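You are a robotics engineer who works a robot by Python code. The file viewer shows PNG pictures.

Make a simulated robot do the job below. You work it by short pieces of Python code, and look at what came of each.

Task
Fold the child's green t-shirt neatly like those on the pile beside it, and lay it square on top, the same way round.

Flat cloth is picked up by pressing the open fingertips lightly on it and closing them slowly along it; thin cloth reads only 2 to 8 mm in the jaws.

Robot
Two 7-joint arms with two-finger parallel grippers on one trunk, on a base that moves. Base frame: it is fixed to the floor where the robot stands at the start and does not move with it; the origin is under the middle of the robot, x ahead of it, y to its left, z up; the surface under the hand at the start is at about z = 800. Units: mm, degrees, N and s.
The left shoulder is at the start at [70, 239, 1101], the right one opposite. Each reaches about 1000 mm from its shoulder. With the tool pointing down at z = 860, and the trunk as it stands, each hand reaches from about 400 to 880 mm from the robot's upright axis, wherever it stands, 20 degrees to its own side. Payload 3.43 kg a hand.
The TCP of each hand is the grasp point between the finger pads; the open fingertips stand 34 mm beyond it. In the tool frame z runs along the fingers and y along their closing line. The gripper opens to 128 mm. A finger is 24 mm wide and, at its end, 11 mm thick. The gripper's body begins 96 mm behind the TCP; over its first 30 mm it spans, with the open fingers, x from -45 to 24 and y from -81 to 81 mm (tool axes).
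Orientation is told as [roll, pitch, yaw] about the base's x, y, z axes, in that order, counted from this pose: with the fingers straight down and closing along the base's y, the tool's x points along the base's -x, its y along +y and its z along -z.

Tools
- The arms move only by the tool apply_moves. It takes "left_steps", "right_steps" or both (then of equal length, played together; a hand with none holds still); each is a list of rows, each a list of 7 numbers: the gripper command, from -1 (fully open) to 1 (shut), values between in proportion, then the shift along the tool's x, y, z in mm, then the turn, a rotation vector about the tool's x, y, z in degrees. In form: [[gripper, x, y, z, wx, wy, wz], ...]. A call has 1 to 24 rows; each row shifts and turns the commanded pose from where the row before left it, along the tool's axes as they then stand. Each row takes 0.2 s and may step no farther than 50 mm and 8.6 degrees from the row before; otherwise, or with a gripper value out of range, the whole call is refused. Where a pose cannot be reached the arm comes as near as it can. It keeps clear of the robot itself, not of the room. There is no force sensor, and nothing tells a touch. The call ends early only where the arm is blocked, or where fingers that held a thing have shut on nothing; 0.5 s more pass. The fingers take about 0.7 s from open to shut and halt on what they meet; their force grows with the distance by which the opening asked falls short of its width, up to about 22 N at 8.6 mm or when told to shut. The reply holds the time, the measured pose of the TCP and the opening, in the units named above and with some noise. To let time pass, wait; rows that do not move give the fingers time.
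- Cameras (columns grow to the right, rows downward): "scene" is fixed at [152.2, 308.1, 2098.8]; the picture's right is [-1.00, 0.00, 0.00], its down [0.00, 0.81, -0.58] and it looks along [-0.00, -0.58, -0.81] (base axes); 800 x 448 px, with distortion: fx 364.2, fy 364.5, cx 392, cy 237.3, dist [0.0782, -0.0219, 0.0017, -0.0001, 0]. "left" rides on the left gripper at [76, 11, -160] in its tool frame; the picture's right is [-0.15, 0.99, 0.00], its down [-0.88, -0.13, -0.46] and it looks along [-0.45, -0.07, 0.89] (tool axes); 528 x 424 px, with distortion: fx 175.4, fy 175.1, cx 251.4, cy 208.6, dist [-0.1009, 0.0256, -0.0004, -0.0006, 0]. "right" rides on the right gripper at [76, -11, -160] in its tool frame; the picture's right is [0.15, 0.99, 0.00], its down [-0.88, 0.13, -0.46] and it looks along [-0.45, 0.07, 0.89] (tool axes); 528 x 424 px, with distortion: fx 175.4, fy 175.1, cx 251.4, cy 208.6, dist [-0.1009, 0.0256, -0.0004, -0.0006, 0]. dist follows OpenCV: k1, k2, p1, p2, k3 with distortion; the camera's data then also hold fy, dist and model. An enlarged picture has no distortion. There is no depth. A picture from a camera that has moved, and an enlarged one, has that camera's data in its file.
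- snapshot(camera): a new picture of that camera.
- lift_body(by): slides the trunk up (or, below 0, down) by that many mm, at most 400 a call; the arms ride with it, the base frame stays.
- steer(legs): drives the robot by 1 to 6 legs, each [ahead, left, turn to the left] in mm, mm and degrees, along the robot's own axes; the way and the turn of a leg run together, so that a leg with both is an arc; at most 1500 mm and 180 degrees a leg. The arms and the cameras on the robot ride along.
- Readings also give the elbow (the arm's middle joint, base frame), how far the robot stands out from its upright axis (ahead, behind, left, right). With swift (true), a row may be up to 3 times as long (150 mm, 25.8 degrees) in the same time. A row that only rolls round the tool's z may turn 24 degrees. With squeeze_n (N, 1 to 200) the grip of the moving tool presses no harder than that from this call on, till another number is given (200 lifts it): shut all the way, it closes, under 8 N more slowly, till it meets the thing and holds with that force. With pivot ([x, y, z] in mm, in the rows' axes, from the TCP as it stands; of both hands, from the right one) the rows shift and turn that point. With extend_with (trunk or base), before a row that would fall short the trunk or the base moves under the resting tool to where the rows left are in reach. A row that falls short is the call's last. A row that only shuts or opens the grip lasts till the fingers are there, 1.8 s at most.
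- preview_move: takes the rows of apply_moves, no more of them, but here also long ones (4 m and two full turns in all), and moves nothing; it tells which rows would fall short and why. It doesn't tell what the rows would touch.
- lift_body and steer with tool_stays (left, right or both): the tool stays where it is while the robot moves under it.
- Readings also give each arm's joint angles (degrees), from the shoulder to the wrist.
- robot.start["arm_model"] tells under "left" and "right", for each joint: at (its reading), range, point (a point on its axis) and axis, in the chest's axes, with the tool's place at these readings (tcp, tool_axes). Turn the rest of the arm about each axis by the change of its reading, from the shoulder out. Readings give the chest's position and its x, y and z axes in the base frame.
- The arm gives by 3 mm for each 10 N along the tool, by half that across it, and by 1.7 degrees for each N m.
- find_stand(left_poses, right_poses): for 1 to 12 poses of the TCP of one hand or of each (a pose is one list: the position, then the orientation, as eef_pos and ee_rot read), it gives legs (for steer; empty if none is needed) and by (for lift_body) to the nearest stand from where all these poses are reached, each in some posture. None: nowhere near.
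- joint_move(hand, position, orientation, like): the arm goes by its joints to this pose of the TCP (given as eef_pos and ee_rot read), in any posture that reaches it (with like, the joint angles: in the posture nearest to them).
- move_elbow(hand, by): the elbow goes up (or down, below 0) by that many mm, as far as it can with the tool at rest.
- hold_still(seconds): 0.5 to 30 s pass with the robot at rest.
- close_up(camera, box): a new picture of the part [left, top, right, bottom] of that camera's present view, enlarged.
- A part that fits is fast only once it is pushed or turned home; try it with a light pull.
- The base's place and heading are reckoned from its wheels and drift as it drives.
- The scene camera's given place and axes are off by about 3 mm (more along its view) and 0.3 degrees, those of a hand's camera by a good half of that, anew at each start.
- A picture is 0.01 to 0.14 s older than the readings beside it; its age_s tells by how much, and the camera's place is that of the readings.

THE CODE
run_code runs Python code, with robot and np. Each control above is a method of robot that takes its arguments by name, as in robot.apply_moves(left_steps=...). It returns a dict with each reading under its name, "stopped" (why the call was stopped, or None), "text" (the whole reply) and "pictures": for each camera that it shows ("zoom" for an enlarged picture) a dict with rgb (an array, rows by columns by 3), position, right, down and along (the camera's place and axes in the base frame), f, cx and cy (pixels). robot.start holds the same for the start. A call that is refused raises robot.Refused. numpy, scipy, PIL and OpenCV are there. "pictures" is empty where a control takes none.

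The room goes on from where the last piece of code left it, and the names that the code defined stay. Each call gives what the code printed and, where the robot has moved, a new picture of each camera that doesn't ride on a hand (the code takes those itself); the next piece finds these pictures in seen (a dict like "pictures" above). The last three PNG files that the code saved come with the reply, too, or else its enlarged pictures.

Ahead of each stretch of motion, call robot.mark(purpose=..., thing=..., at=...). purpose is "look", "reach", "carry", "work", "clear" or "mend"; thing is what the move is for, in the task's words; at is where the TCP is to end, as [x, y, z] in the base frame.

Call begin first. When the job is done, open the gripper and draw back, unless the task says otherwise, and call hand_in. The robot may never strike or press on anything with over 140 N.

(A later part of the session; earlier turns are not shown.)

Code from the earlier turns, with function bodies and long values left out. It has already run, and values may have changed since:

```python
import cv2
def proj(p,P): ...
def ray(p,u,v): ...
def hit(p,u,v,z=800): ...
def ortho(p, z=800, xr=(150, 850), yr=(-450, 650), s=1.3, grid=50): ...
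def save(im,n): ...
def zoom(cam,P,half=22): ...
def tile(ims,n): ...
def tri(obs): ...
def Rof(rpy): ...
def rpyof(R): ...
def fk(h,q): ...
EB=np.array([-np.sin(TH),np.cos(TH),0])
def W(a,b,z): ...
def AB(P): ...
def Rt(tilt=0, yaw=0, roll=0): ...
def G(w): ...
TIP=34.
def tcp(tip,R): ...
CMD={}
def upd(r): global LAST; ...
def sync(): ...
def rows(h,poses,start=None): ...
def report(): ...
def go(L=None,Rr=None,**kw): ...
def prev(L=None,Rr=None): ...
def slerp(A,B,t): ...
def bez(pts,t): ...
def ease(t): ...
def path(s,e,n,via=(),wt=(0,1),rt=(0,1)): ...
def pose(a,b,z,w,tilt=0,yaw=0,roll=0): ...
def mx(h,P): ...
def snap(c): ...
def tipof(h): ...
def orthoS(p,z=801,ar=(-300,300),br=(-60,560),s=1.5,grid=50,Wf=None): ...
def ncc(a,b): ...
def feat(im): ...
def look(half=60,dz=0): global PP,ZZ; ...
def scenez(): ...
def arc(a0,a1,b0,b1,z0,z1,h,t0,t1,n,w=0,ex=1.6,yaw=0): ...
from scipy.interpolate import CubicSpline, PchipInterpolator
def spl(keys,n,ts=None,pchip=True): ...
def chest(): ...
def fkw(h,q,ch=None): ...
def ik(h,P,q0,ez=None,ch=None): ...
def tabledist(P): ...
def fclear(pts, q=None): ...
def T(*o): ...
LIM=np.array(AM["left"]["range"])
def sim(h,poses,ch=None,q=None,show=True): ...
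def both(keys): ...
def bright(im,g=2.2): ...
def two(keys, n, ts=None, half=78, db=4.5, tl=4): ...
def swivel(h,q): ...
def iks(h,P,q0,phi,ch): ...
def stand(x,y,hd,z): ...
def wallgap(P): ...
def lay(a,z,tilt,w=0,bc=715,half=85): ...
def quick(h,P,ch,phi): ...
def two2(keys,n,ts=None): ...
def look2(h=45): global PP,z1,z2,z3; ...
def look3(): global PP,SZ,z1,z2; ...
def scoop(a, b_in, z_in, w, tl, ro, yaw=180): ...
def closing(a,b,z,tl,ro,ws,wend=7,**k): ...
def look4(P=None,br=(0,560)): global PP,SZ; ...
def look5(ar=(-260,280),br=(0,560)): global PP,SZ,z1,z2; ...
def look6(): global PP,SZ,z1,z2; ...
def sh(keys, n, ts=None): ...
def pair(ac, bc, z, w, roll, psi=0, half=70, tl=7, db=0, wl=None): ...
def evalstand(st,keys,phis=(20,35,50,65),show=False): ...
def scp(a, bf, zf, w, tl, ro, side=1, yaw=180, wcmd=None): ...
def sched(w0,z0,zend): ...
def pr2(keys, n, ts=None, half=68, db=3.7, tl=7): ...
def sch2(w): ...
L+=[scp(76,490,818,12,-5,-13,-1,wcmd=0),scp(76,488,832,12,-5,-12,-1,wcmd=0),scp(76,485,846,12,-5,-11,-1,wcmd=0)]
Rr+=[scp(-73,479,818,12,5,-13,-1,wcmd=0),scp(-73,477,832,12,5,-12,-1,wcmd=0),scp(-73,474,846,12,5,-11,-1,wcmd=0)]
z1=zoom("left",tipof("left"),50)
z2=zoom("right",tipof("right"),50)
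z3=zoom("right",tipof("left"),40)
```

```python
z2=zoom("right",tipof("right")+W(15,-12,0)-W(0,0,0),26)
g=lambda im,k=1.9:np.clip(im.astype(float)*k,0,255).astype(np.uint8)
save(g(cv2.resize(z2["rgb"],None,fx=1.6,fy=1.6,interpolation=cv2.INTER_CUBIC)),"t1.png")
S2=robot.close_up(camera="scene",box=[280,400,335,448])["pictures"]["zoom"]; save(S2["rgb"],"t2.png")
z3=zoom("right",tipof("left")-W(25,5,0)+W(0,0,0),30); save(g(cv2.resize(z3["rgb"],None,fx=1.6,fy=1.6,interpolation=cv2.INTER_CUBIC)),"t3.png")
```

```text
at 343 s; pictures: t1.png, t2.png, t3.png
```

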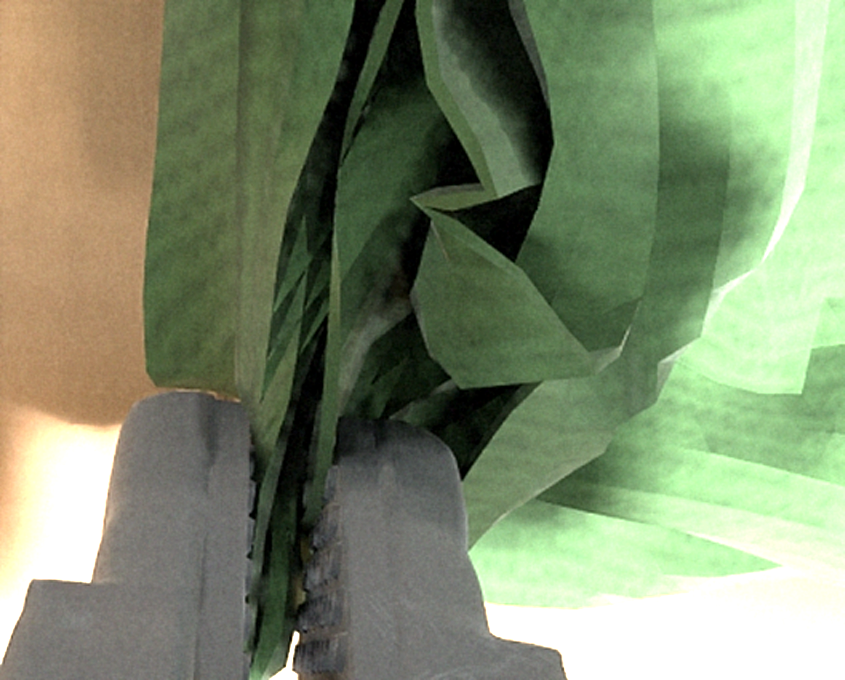

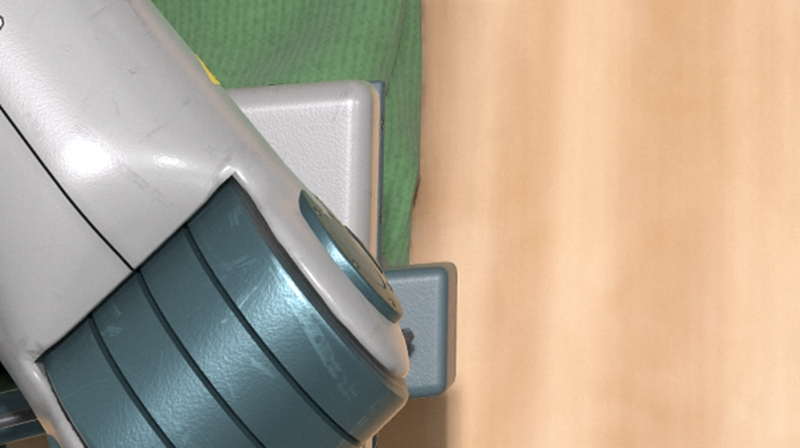

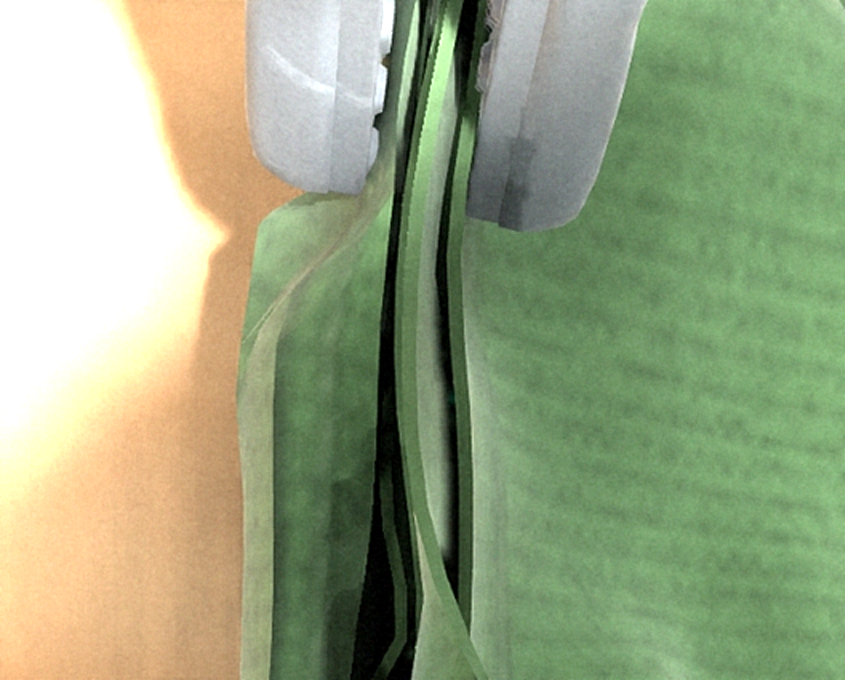

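```python
def pr3(keys,n,ts=None,tl=5):
    # keys: (a,b,z,w,roll,psi,half,db) for the pair's mid fingertip point
    K=np.array(keys,float); ts=np.linspace(0,1,len(K)) if ts is None else np.array(ts)
    f=PchipInterpolator(ts,K); L=[];Rr=[]
    for i in range(1,n+1):
        a,b,z,w,ro,psi,half,db=f(i/n); l,r_=pair(a,b,z,w,ro,psi,half,tl,db); L.append(l); Rr.append(r_)
    return L,Rr
print(AB(CMD["left"][0]+TIP*CMD["left"][1][:,2]),AB(CMD["right"][0]+TIP*CMD["right"][1][:,2]))
L,Rr=pr3([(1.5,485.4,844.9,0,-11,0,74.5,5.5),(1.5,468,900,0,-11,0,74.5,5),(1.5,445,980,0,-8,0,75,3),(1.5,445,1040,0,-4,0,75,1),(1.5,452,1070,0,-2,0,75,0)],16,[0,0.22,0.55,0.83,1])
print(prev(L,Rr)[:300],mx("left",L)); sim("left",L[3::4]); sim("right",Rr[3::4])
```

```text
[ 76.         490.8897631  844.85514603] [-73.         479.8897631  844.85514603]
every row is in reach (np.float64(16.8), np.float64(1.0))
   l [  95.   16. -102.   91.  -75.   75.   47.] err 0.0 margin 39.0 j 2 elbow [ 333.  407. 1229.] wrist [ 585.  189. 1171.]
   l [100.  13. -99.  91. -71.  79.  51.] err 0.0 margin 36.0 j 6 elbow [ 342.  387. 1271.] wrist [ 588.  157. 1234.]
   l [105.  11. -98.  89. -68.  84.  52.] err 0.0 margin 31.0 j 6 elbow [ 344.  371. 1310.] wrist [ 589.  139. 1292.]
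   l [109.  10. -97.  87. -66.  89.  52.] err 0.0 margin 26.0 j 6 elbow [ 341.  359. 1341.] wrist [ 590.  129. 1339.]
   r [ 90.   5. -95. 113. -89.  97. 131.] err 0.0 margin 18.0 j 6 elbow [ 606.  -93. 1197.] wrist [ 390.  166. 1172.]
   r [ 94.   8. -89. 118. -83.  99. 133.] err 0.0 margin 16.0 j 6 elbow [ 616. -116. 1237.] wrist [ 392.  137. 1234.]
   r [ 99.  10. -84. 119. -79. 100. 133.] err 0.0 margin 15.0 j 6 elbow [ 617. -130. 1271.] wrist [ 393.  122. 1292.]
   r [102.  11. -80. 118. -76. 100. 132.] err 0.0 margin 15.0 j 6 elbow [ 614. -137. 1299.] wrist [ 393.  115. 1339.]
at 343 s; pictures: scene
```

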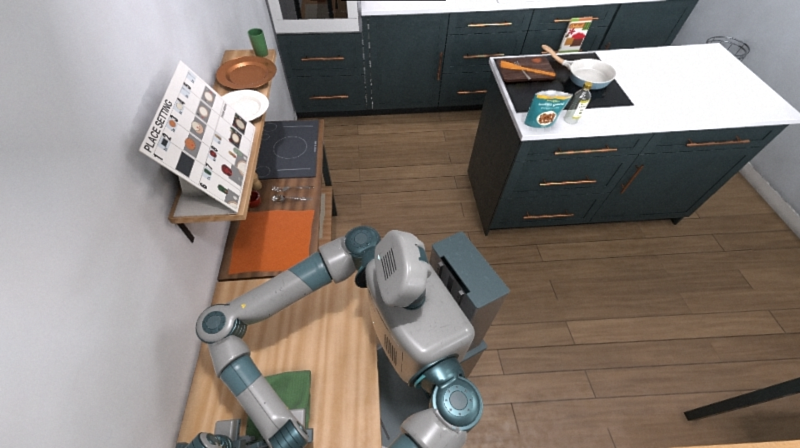

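```python
robot.mark(purpose="carry",thing="folded green t-shirt",at=[float(x) for x in L[-1][0]])
r=go(L,Rr)
PP={c:snap(c) for c in ("left","right")}
SZ=scenez(); mid=(tipof("left")+tipof("right"))/2
z1=zoom("left",mid-[0,0,100],70); z2=zoom("right",mid-[0,0,60],85)
save(tile([PP["left"]["rgb"],PP["right"]["rgb"],z1["rgb"],z2["rgb"]],2),"t1.png"); save(SZ["rgb"],"t2.png")
```

```text
left tip(a,b,z) [  77.2  452.1 1069.3] err [ 0.8  0.2 -0.7] rot err [-0.   0.2  0.2] w 7.6 elbow [339.0, 358.0, 1343.0] q [109.7, 9.9, -96.8, 87.4, -65.3, 89.3, 52.2]
right tip(a,b,z) [ -72.4  451.4 1069.9] err [ 1.1 -0.4 -0.1] rot err [-0.1 -0.  -0.1] w 6.1 elbow [608.0, -143.0, 1323.0] q [105.9, 10.8, -83.1, 117.8, -74.2, 96.3, 131.7]
t 347.7 chest [55.0, -109.4, 1202.0] base [49.9, -108.3, 27.8] stopped None
at 348 s; pictures: scene, t1.png, t2.png
```

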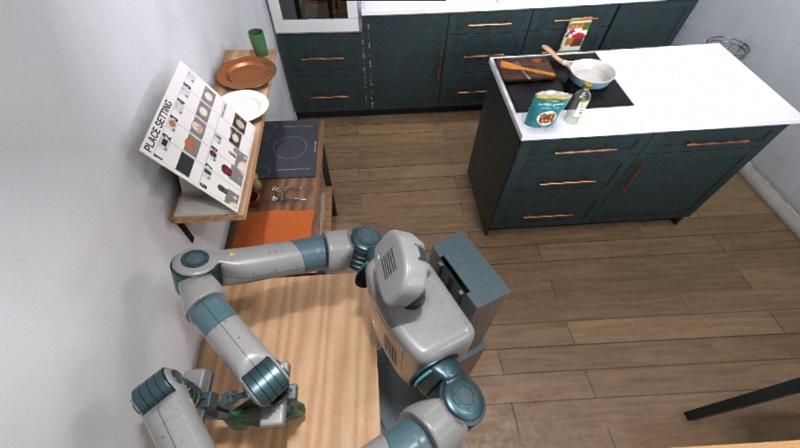

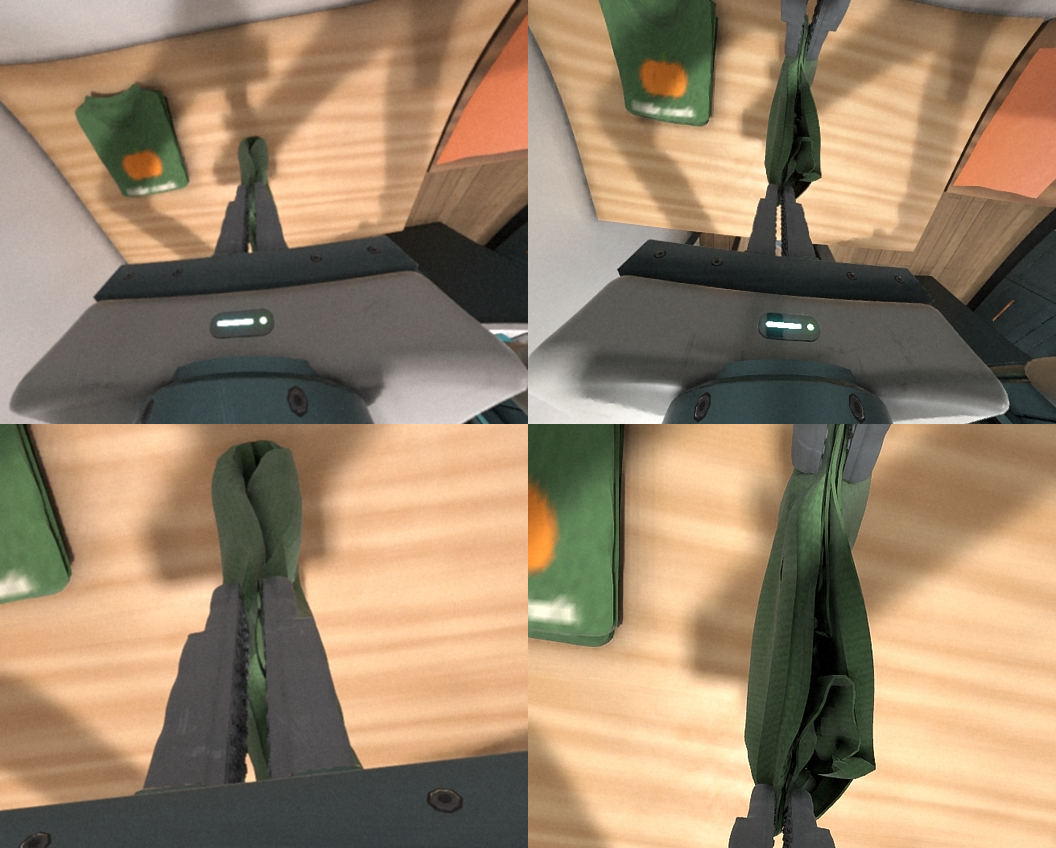

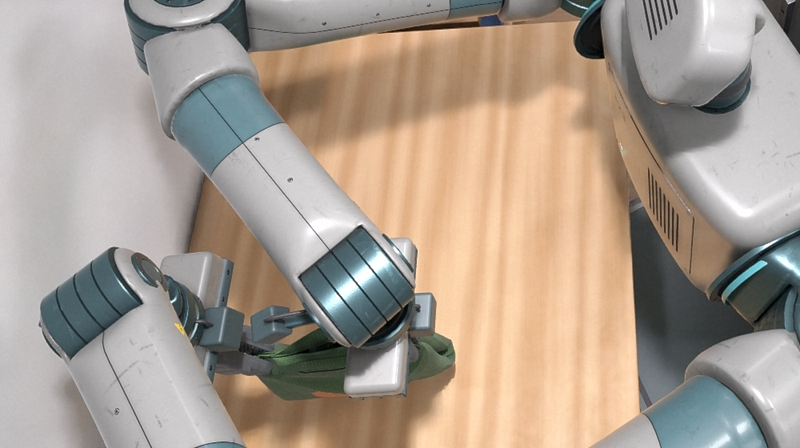

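```python
zl=robot.close_up(camera="left",box=[60,75,210,200])["pictures"]["zoom"]; zr=robot.close_up(camera="right",box=[55,0,215,130])["pictures"]["zoom"]
save(np.hstack([zl["rgb"],zr["rgb"]]),"t1.png")
save(np.hstack([orthoS(zl,830,(-30,290),(580,850),2,grid=25),orthoS(zr,830,(-30,290),(580,850),2,grid=25)]),"t2.png")
def hitb(p,u,v,b):
    d=ray(p,u,v); o=np.array(p["position"]); t=(b-AB(o)[1])/(d@EB); return AB(o+t*d).round()
print(hitb(SZ,452,352,452),hitb(SZ,440,345,445),hitb(SZ,283,397,470))
for z in (860,875,890): print(z,AB(hit(SZ,455,355,z)).round(),AB(hit(z1,255,441-424,z)).round())
S2=robot.close_up(camera="scene",box=[235,385,310,440])["pictures"]["zoom"]; save(S2["rgb"],"t3.png")
```

```text
[-107.  452. 1038.] [ -95.  445. 1042.] [ 94. 470. 962.]
860 [-75. 419. 860.] [104. 438. 860.]
875 [-78. 422. 875.] [107. 438. 875.]
890 [-81. 425. 890.] [109. 439. 890.]
at 348 s; pictures: t1.png, t2.png, t3.png
```

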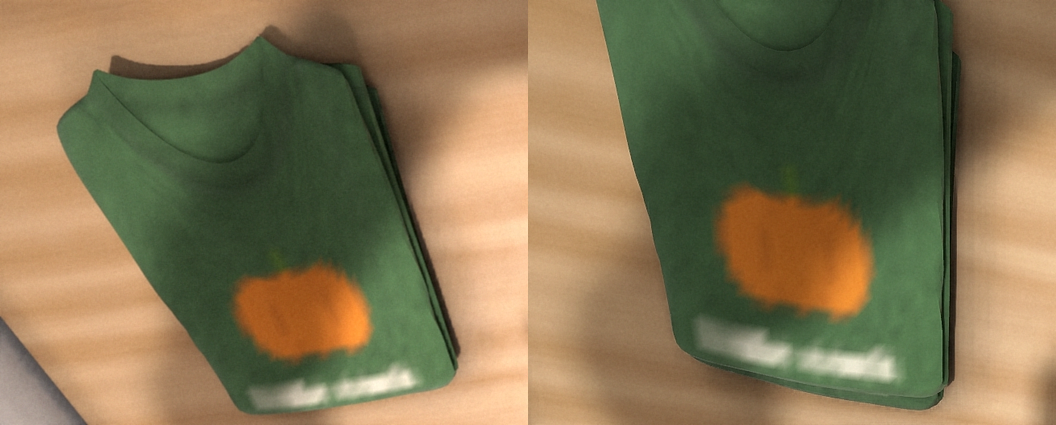

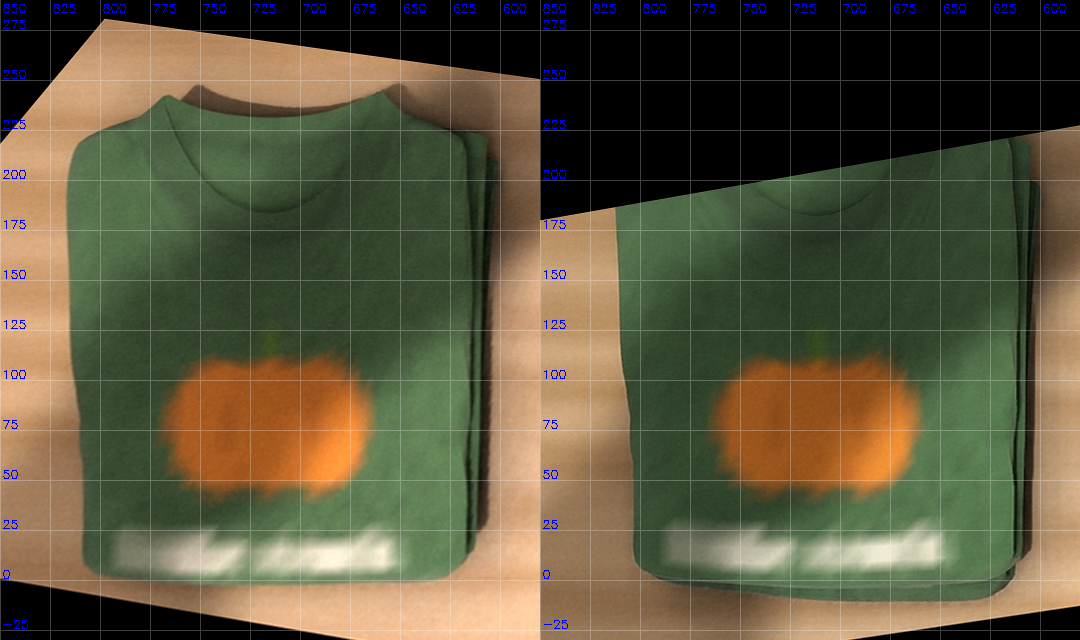

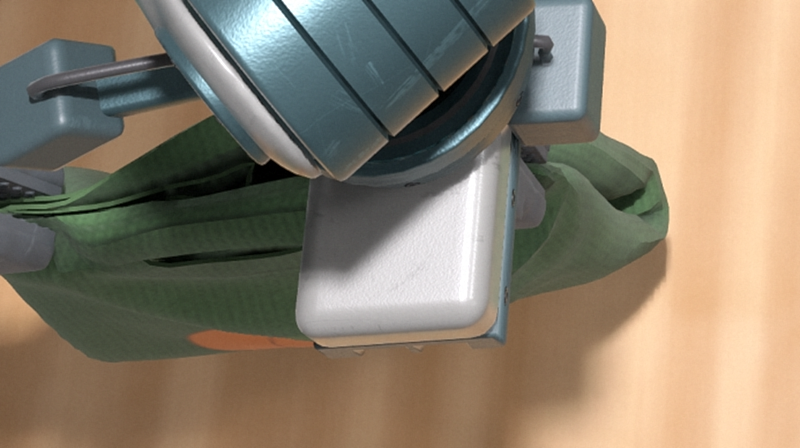

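```python
def simp(L,Rr,ql=None,qr=None,ch=None,step=3):
    ql=np.array(LAST["left_joint angles"]) if ql is None else ql; qr=np.array(LAST["right_joint angles"]) if qr is None else qr
    for i,(P,Q) in enumerate(zip(L,Rr)):
        ql,e,pl=ik("left",P,ql,None,ch); qr,e2,pr_=ik("right",Q,qr,None,ch)
        if i%step==step-1 or i==len(L)-1:
            ml=np.minimum(ql-LIM[:,0],LIM[:,1]-ql); mr=np.minimum(qr-LIM[:,0],LIM[:,1]-qr)
            print(i,"L",ql.round(),"m",ml.min().round(),"gap",wallgap(pl[3]),"wr gap",wallgap(pl[5]),"ez",pl[3][2].round(),"sw",round(swivel("left",ql)),"| R",qr.round(),"m",mr.min().round(),"e",round(e+e2,1))
    return ql,qr
LC,RC=pr3([(1.5,452,1070,0,-2,0,75,0),(5,540,1078,0,0,32,75,0),(3,635,1078,0,0,66,75,0),(-8,707,1062,0,0,90,75,0)],18)
LD,RD=pr3([(-8,707,1062,0,0,90,75,0),(2,707,1034,0,0,90,75,0),(45,708,1004,0,0,90,75,0),(105,710,950,0,0,90,75,0),(160,712,885,0,0,90,75,0),(186,713,848,0,0,90,75,0)],18,[0,0.13,0.33,0.6,0.86,1])
ql,qr=simp(LC,RC); print(); simp(LD,RD,ql,qr)
print(prev(LC,RC)[:300],mx("left",LC))
```

```text
2 L [ 111.   16. -100.   87.  -65.   89.   61.] m 26.0 gap 229 wr gap 449 ez 1347.0 sw 15 | R [104.  10. -81. 115. -77.  97. 114.] m 18.0 e 0.0
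5 L [ 112.   22. -102.   88.  -65.   89.   71.] m 26.0 gap 191 wr gap 381 ez 1350.0 sw 16 | R [103.   9. -80. 111. -79.  97.  95.] m 18.0 e 0.0
8 L [ 114.   30. -105.   89.  -65.   88.   82.] m 27.0 gap 153 wr gap 310 ez 1350.0 sw 15 | R [101.   7. -79. 105. -81.  97.  74.] m 18.0 e 0.0
11 L [ 115.   36. -108.   90.  -65.   88.   93.] m 27.0 gap 124 wr gap 248 ez 1348.0 sw 15 | R [100.   4. -79.  97. -83.  97.  52.] m 18.0 e 0.0
14 L [ 116.   41. -110.   91.  -66.   87.  101.] m 28.0 gap 103 wr gap 203 ez 1344.0 sw 14 | R [ 99.   1. -79.  89. -84.  97.  34.] m 18.0 e 0.0
17 L [ 117.   46. -112.   93.  -67.   86.  109.] m 29.0 gap 86 wr gap 167 ez 1337.0 sw 13 | R [ 98.  -3. -80.  82. -86.  96.  19.] m 19.0 e 0.0

2 L [ 114.   45. -113.   91.  -69.   82.  108.] m 33.0 gap 88 wr gap 167 ez 1322.0 sw 15 | R [ 95.  -2. -82.  81. -88.  94.  17.] m 21.0 e 0.0
5 L [ 110.   40. -113.   84.  -69.   81.  106.] m 34.0 gap 102 wr gap 166 ez 1309.0 sw 17 | R [ 93.  -1. -83.  77. -90.  93.  12.] m 22.0 e 0.0
8 L [ 106.   35. -113.   76.  -69.   79.  102.] m 34.0 gap 119 wr gap 165 ez 1289.0 sw 18 | R [ 91.  -0. -84.  72. -92.  90.   6.] m 23.0 e 0.0
11 L [ 101.   30. -113.   67.  -69.   78.   98.] m 34.0 gap 140 wr gap 164 ez 1263.0 sw 20 | R [ 88.  -1. -86.  65. -93.  88.  -1.] m 22.0 e 0.0
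14 L [  96.   24. -112.   55.  -69.   76.   93.] m 35.0 gap 169 wr gap 163 ez 1229.0 sw 20 | R [ 85.  -2. -87.  56. -95.  85.  -8.] m 21.0 e 0.0
17 L [  90.   17. -112.   39.  -68.   77.   86.] m 35.0 gap 211 wr gap 161 ez 1188.0 sw 21 | R [ 82.  -5. -88.  46. -96.  81. -16.] m 18.0 e 0.0
every row is in reach (np.float64(23.2), np.float64(6.0))
at 348 s; pictures: scene
```

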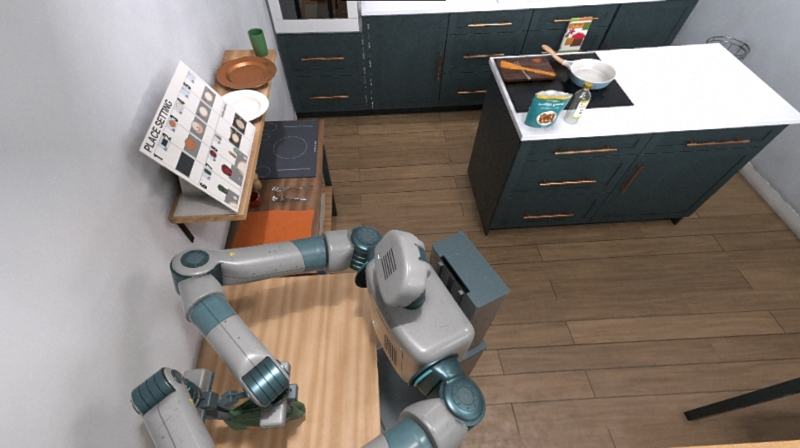

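```python
LC,RC=pr3([(1.5,452,1070,0,-2,0,75,0),(8,540,1078,0,2,32,75,0),(6,635,1078,0,7,66,75,0),(-4,707,1060,0,11,90,75,0)],18)
LD,RD=pr3([(-4,707,1060,0,11,90,75,0),(6,707,1032,0,11,90,75,0),(48,708,1003,0,10,90,75,0),(106,710,950,0,7,90,75,0),(160,712,885,0,3,90,75,0),(186,713,848,0,0,90,75,0)],18,[0,0.13,0.33,0.6,0.86,1])
print(LC[-1][1][:,2])
for phi in (15,26):
    q0,e,pts=iks("left",CMD["left"],np.array(LAST["left_joint angles"]),phi,None); print("phi",phi,"elbow",pts[3].round())
    ql,qr=simp(LC,RC,q0,step=6); simp(LD,RD,ql,qr,step=3)
```

```text
[-0.1835402  -0.10020295 -0.9778918 ]
phi 15 elbow [ 340.  358. 1342.]
5 L [ 113.   21. -103.   86.  -64.   90.   71.] m 25.0 gap 201 wr gap 389 ez 1354.0 sw 17 | R [102.  10. -79. 112. -80.  96.  95.] m 19.0 e 0.0
11 L [ 115.   31. -110.   84.  -63.   93.   91.] m 22.0 gap 147 wr gap 262 ez 1356.0 sw 18 | R [ 97.   7. -76.  96. -81.  95.  49.] m 20.0 e 0.0
17 L [ 116.   38. -115.   82.  -61.   94.  105.] m 21.0 gap 113 wr gap 167 ez 1343.0 sw 19 | R [ 94.  -2. -76.  75. -80.  97.  13.] m 18.0 e 0.0
2 L [ 112.   37. -116.   80.  -63.   91.  104.] m 24.0 gap 116 wr gap 167 ez 1326.0 sw 20 | R [ 91.  -1. -78.  74. -82.  95.  11.] m 20.0 e 0.0
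5 L [ 109.   33. -116.   73.  -63.   90.  101.] m 25.0 gap 132 wr gap 166 ez 1310.0 sw 21 | R [ 90.  -1. -79.  69. -84.  95.   5.] m 20.0 e 0.0
8 L [ 105.   29. -115.   65.  -64.   87.   98.] m 28.0 gap 148 wr gap 165 ez 1288.0 sw 22 | R [ 89.  -1. -81.  64. -87.  93.  -0.] m 22.0 e 0.0
11 L [ 100.   25. -115.   58.  -65.   84.   94.] m 31.0 gap 166 wr gap 164 ez 1260.0 sw 22 | R [ 87.  -2. -83.  59. -90.  90.  -6.] m 21.0 e 0.0
14 L [  95.   21. -114.   49.  -66.   80.   90.] m 33.0 gap 188 wr gap 163 ez 1227.0 sw 23 | R [ 84.  -3. -85.  52. -93.  86. -11.] m 20.0 e 0.0
17 L [  90.   17. -113.   39.  -66.   76.   85.] m 34.0 gap 212 wr gap 161 ez 1191.0 sw 22 | R [ 82.  -5. -88.  46. -97.  82. -16.] m 18.0 e 0.0
phi 26 elbow [ 331.  342. 1383.]
5 L [ 120.   18. -115.   86.  -56.   82.   67.] m 32.0 gap 221 wr gap 389 ez 1397.0 sw 29 | R [102.  10. -79. 112. -80.  96.  95.] m 19.0 e 0.0
11 L [ 123.   27. -124.   84.  -54.   85.   86.] m 23.0 gap 171 wr gap 262 ez 1400.0 sw 31 | R [ 97.   7. -76.  96. -81.  95.  49.] m 20.0 e 0.0
17 L [ 124.   34. -131.   82.  -52.   86.  100.] m 16.0 gap 136 wr gap 167 ez 1389.0 sw 32 | R [ 94.  -2. -76.  75. -80.  97.  13.] m 18.0 e 0.0
2 L [ 120.   33. -131.   80.  -53.   83.   99.] m 16.0 gap 138 wr gap 167 ez 1371.0 sw 33 | R [ 91.  -1. -78.  74. -82.  95.  11.] m 20.0 e 0.0
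5 L [ 116.   29. -130.   73.  -53.   82.   96.] m 17.0 gap 152 wr gap 166 ez 1350.0 sw 34 | R [ 90.  -1. -79.  69. -84.  95.   5.] m 20.0 e 0.0
8 L [ 111.   25. -130.   65.  -53.   80.   94.] m 17.0 gap 166 wr gap 165 ez 1323.0 sw 35 | R [ 89.  -1. -81.  64. -87.  93.  -0.] m 22.0 e 0.0
11 L [ 105.   22. -129.   58.  -54.   78.   91.] m 18.0 gap 181 wr gap 164 ez 1291.0 sw 35 | R [ 87.  -2. -83.  59. -90.  90.  -6.] m 21.0 e 0.0
14 L [ 100.   18. -128.   49.  -54.   75.   87.] m 19.0 gap 200 wr gap 163 ez 1251.0 sw 36 | R [ 84.  -3. -85.  52. -93.  86. -11.] m 20.0 e 0.0
17 L [  94.   15. -126.   39.  -54.   72.   83.] m 21.0 gap 220 wr gap 161 ez 1209.0 sw 35 | R [ 82.  -5. -88.  46. -97.  82. -16.] m 18.0 e 0.0
at 348 s; pictures: none, as the robot has not moved
```

```python
LC,RC=pr3([(1.5,452,1070,0,-2,0,75,0),(2.5,470,1073,0,-1.5,7,75,0),(8,545,1079,0,2,34,75,0),(6,635,1079,0,7,66,75,0),(-1,695,1068,0,10.3,86,75,0),(-3,707,1062,0,11,90,75,0)],22,[0,0.12,0.37,0.63,0.88,1])
print(prev(LC,RC)[:200],mx("left",LC),mx("right",RC))
robot.mark(purpose="carry",thing="folded green t-shirt (to the pile)",at=[float(x) for x in LC[-1][0]])
r=go(LC,RC); print("elbow gap",wallgap(LAST["left_elbow"]))
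PP={c:snap(c) for c in ("left","right")}
mid=(tipof("left")+tipof("right"))/2
z1=zoom("left",W(20,790,860),70); z2=zoom("right",W(20,715,880),85)
save(tile([PP["left"]["rgb"],PP["right"]["rgb"],z1["rgb"],z2["rgb"]],2),"t1.png")
save(np.hstack([orthoS(PP["left"],832,(-80,290),(580,860),1.8,grid=50),orthoS(PP["right"],832,(-80,290),(580,860),1.8,grid=50)]),"t2.png")
```

```text
every row is in reach (np.float64(22.8), np.float64(6.1)) (np.float64(13.4), np.float64(6.1))
left tip(a,b,z) [  -2.1  782.7 1060.8] err [ 0.9  0.9 -1.2] rot err [-0.2  0.  -0.1] w 7.2 elbow [174.0, 499.0, 1344.0] q [115.8, 38.6, -114.6, 82.4, -61.6, 94.5, 105.3]
right tip(a,b,z) [  -3.1  632.  1061.6] err [-0.3  0.1 -0.3] rot err [-0.2 -0.3 -0.1] w 4.2 elbow [579.0, -53.0, 1243.0] q [94.3, -1.8, -75.6, 75.7, -80.0, 97.6, 14.2]
t 354.0 chest [54.5, -107.5, 1202.0] base [49.9, -108.3, 27.8] stopped None
elbow gap 114
at 354 s; pictures: scene, t1.png, t2.png
```

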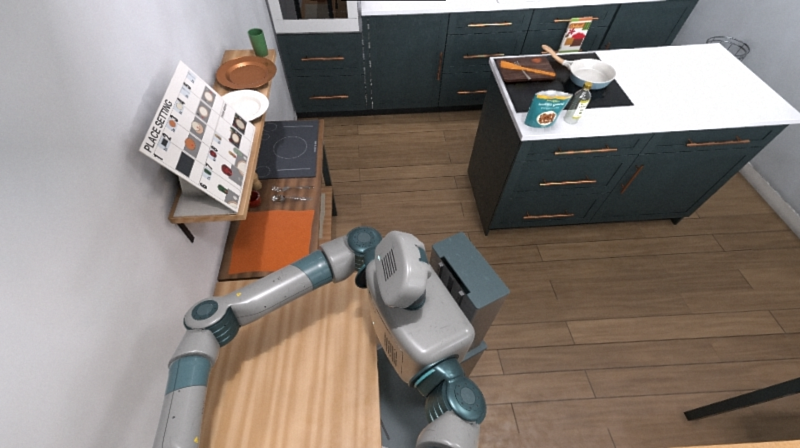

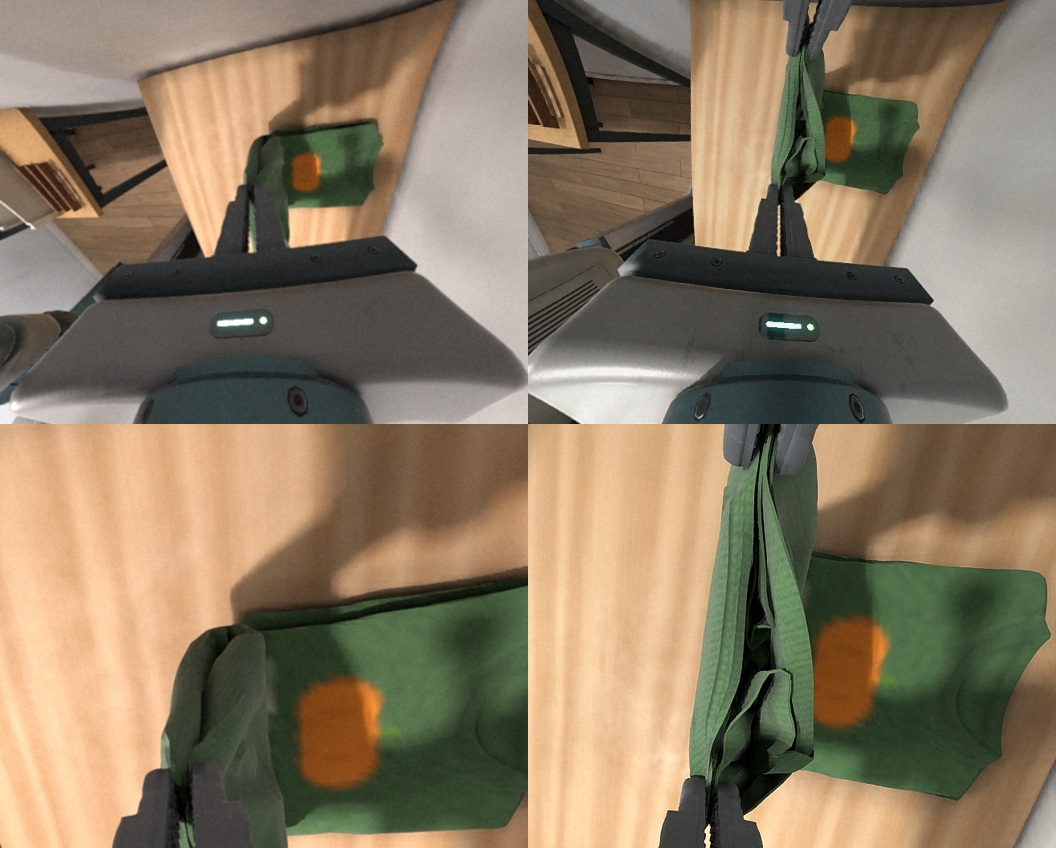

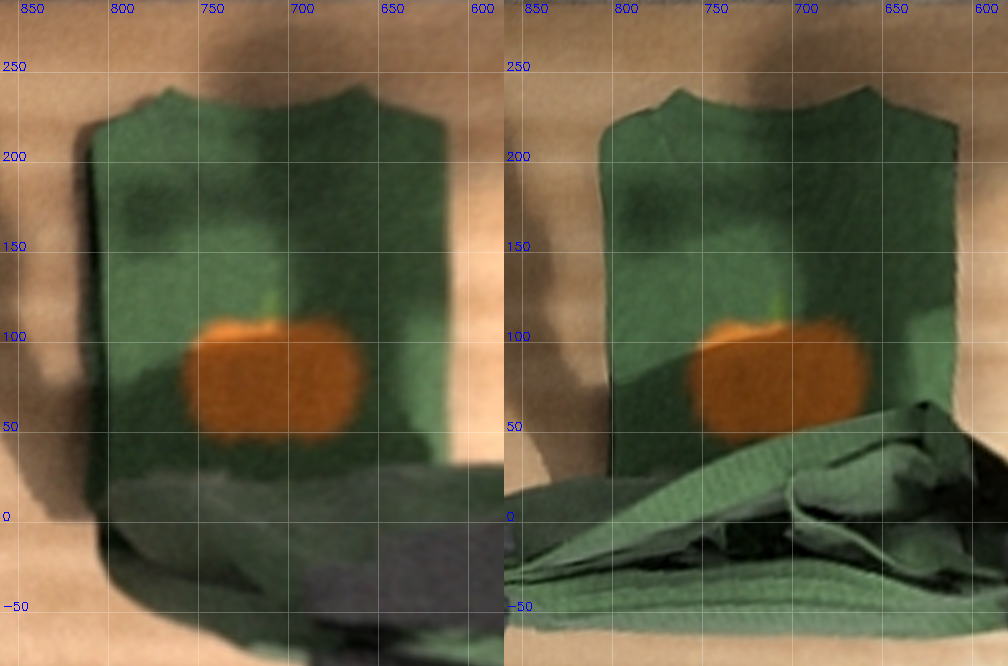

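```python
LD,RD=pr3([(-3,707,1062,0,11,90,75,0),(10,702,1034,0,11,90,75,0),(45,703,1002,0,10.5,90,75,0),(84,705,966,0,9,90,75,0)],10,[0,0.3,0.65,1])
print(prev(LD,RD)[:200])
robot.mark(purpose="carry",thing="folded green t-shirt (lay it on the pile)",at=[float(x) for x in LD[-1][0]])
r=go(LD,RD); print("elbow gap",wallgap(LAST["left_elbow"]))
PP={c:snap(c) for c in ("left","right")}
z1=zoom("left",W(40,780,860),65); z2=zoom("right",W(40,715,870),95)
save(tile([PP["left"]["rgb"],PP["right"]["rgb"],z1["rgb"],z2["rgb"]],2),"t1.png")
save(np.hstack([orthoS(PP["left"],840,(-80,290),(580,860),1.8,grid=50),orthoS(PP["right"],840,(-80,290),(580,860),1.8,grid=50)]),"t2.png")
```

```text
every row is in reach
left tip(a,b,z) [ 83.8 780.1 964.7] err [-0.3  0.2 -1.4] rot err [-0.2 -0.  -0.1] w 7.2 elbow [252.0, 471.0, 1285.0] q [104.3, 29.2, -114.2, 67.0, -65.3, 87.4, 99.4]
right tip(a,b,z) [ 83.6 630.  965.9] err [-0.4  0.2 -0.1] rot err [-0.3 -0.1 -0.1] w 4.2 elbow [587.0, -63.0, 1194.0] q [88.1, -0.1, -80.7, 66.1, -86.8, 92.8, 0.7]
t 357.2 chest [54.9, -107.6, 1202.0] base [49.9, -108.3, 27.8] stopped None
elbow gap 147
at 358 s; pictures: scene, t1.png, t2.png
```

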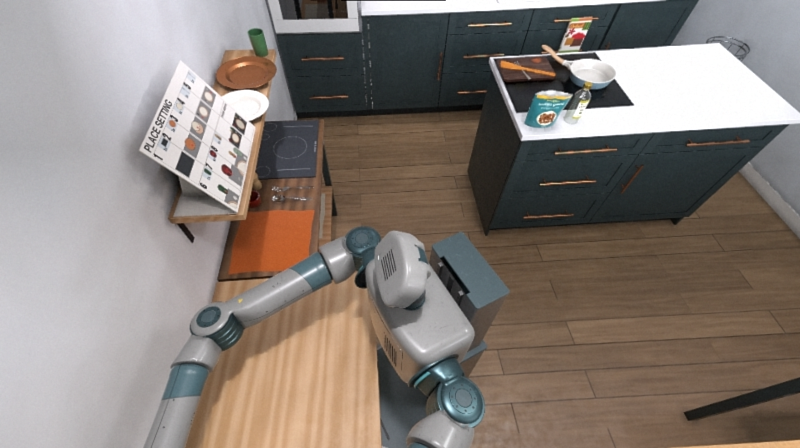

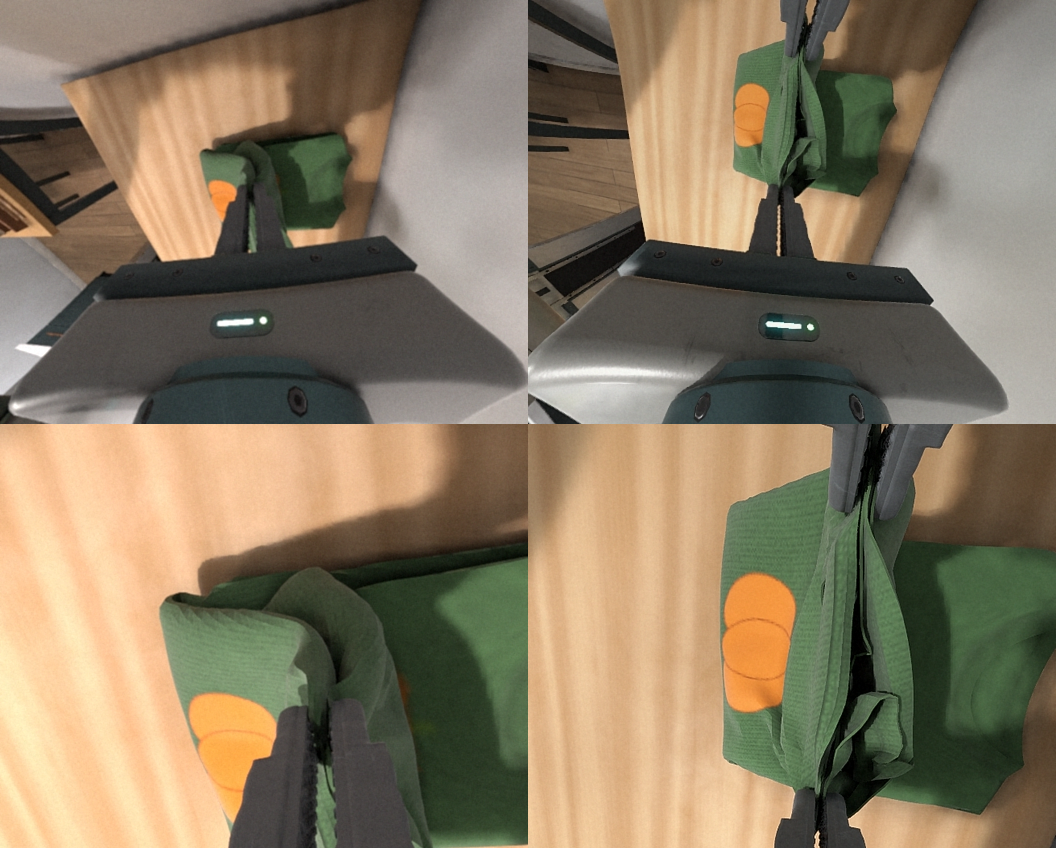

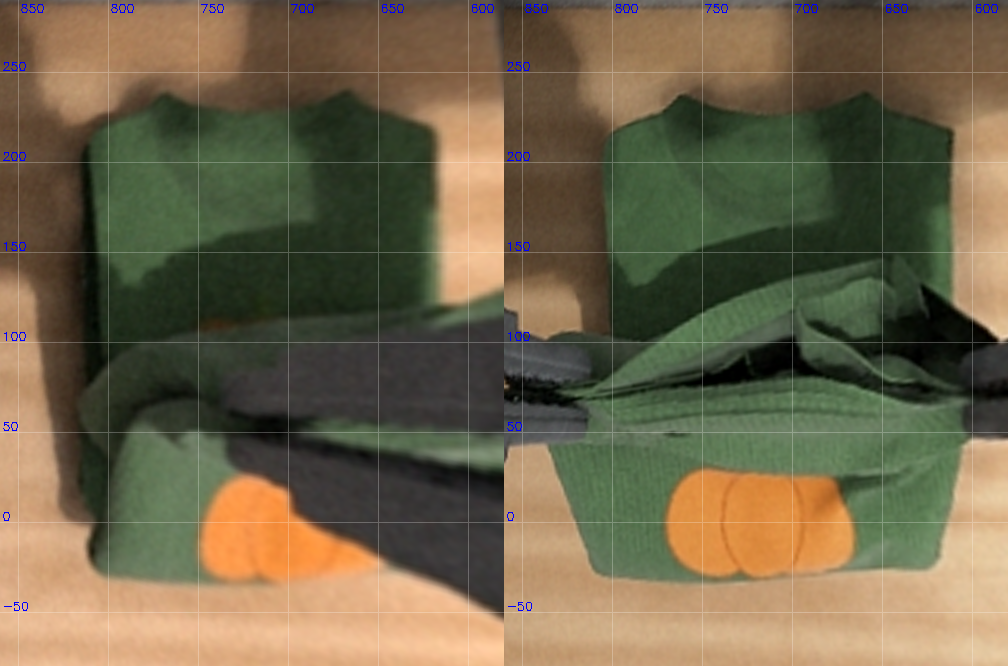

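```python
LD,RD=pr3([(84,705,966,0,9,90,75,0),(125,706,928,0,7,90,75,0),(163,707,884,0,4,90,75,0)],8)
print(prev(LD,RD)[:200])
robot.mark(purpose="carry",thing="folded green t-shirt (lay it on the pile)",at=[float(x) for x in LD[-1][0]])
r=go(LD,RD)
PP={c:snap(c) for c in ("left","right")}
z1=zoom("left",W(90,770,850),95); z2=zoom("right",W(110,715,860),125)
save(tile([PP["left"]["rgb"],PP["right"]["rgb"],z1["rgb"],z2["rgb"]],2),"t1.png")
save(np.hstack([orthoS(PP["left"],845,(-80,290),(580,860),1.8,grid=50),orthoS(PP["right"],845,(-80,290),(580,860),1.8,grid=50)]),"t2.png")
```

```text
every row is in reach
left tip(a,b,z) [164.3 781.9 882.9] err [ 1.3  0.  -1.1] rot err [-0.  -0.  -0.1] w 7.2 elbow [315.0, 426.0, 1220.0] q [94.1, 19.3, -112.7, 46.7, -67.3, 81.2, 90.0]
right tip(a,b,z) [163.7 631.6 883.6] err [ 0.7 -0.3 -0.4] rot err [-0.1 -0.  -0.3] w 4.2 elbow [577.0, -51.0, 1159.0] q [83.9, -2.1, -85.2, 52.4, -93.2, 86.0, -11.8]
t 362.0 chest [55.6, -107.7, 1202.0] base [49.9, -108.3, 27.8] stopped None
at 362 s; pictures: scene, t1.png, t2.png
```

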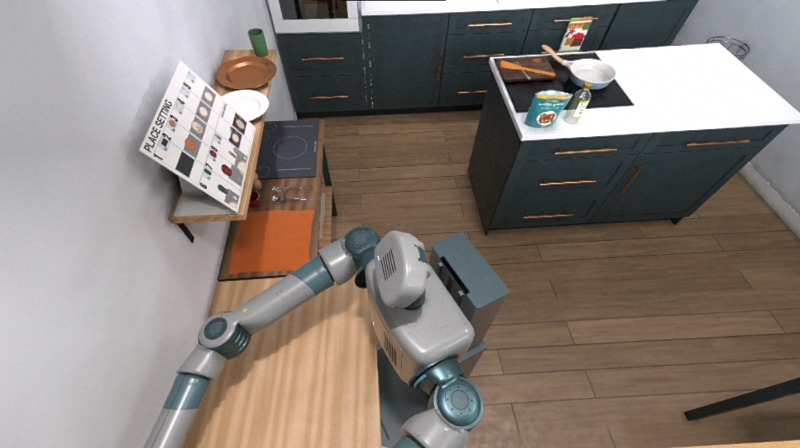

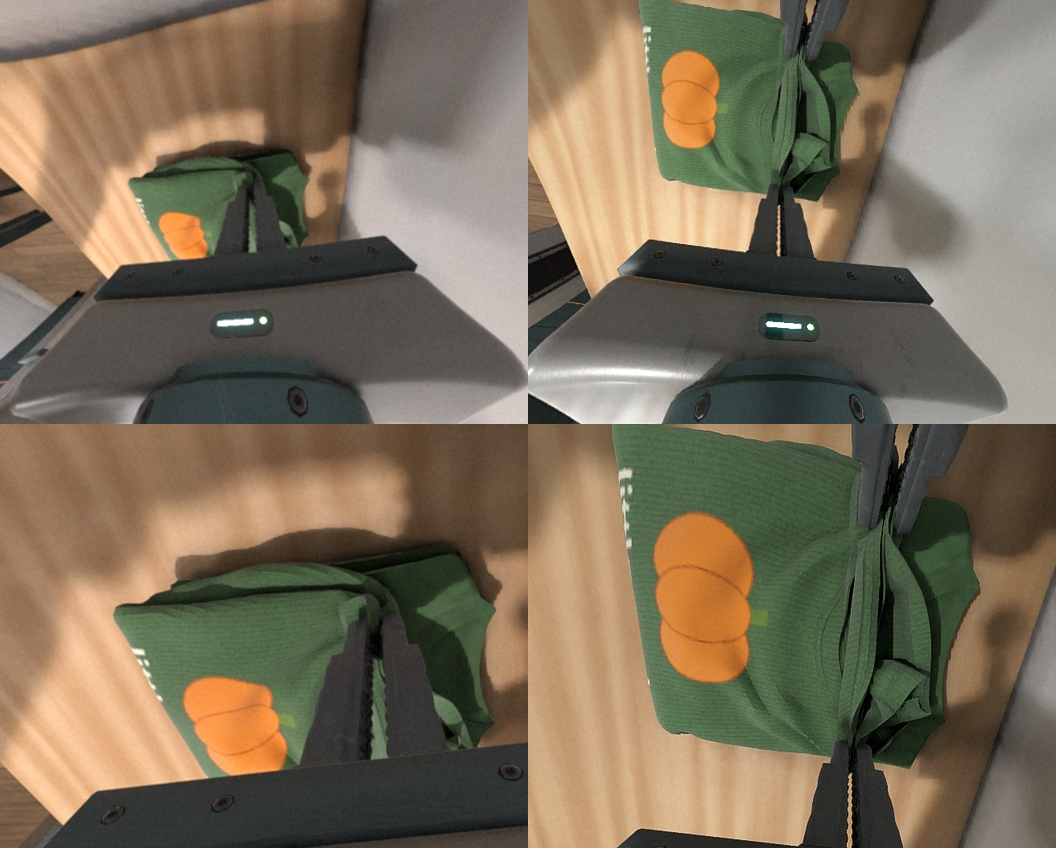

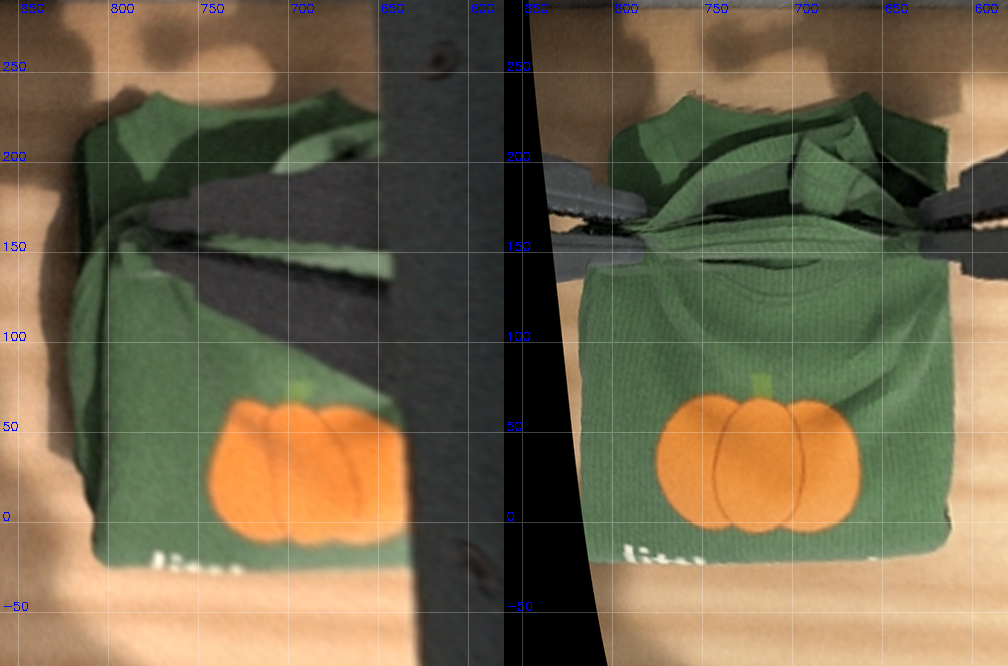

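```python
LD,RD=pr3([(163,707,884,0,4,90,75,0),(181,707,868,0,2,90,75,0),(191,707,850,0,0,90,75,0)],5)
print(prev(LD,RD)[:200]); simp(LD,RD,step=5)
robot.mark(purpose="carry",thing="folded green t-shirt (lay it on the pile)",at=[float(x) for x in LD[-1][0]])
r=go(LD,RD)
PP={c:snap(c) for c in ("left","right")}
z1=zoom("left",W(120,770,850),105); z2=zoom("right",W(200,700,860),90)
save(tile([PP["left"]["rgb"],PP["right"]["rgb"],z1["rgb"],z2["rgb"]],2),"t1.png")
save(np.hstack([orthoS(PP["left"],855,(-80,290),(580,860),1.8,grid=50),orthoS(PP["right"],855,(-80,290),(580,860),1.8,grid=50)]),"t2.png")
```

```text
every row is in reach
4 L [  90.   16. -112.   39.  -68.   77.   86.] m 35.0 gap 214 wr gap 167 ez 1189.0 sw 21 | R [ 82.  -4. -87.  47. -97.  82. -16.] m 19.0 e 0.0
left tip(a,b,z) [190.9 781.5 854.6] err [-0.1 -0.4  4.6] rot err [-0.3 -0.   0.2] w 8.4 elbow [329.0, 410.0, 1194.0] q [90.4, 16.5, -111.4, 39.9, -67.8, 77.0, 86.6]
right tip(a,b,z) [190.2 631.5 852.1] err [-0.7 -0.6  2.1] rot err [0.1 0.1 0.1] w 4.6 elbow [570.0, -44.0, 1146.0] q [82.1, -3.3, -87.4, 47.7, -96.5, 82.0, -15.4]
t 364.5 chest [53.2, -109.4, 1202.3] base [49.9, -108.3, 27.8] stopped None
at 365 s; pictures: scene, t1.png, t2.png
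```

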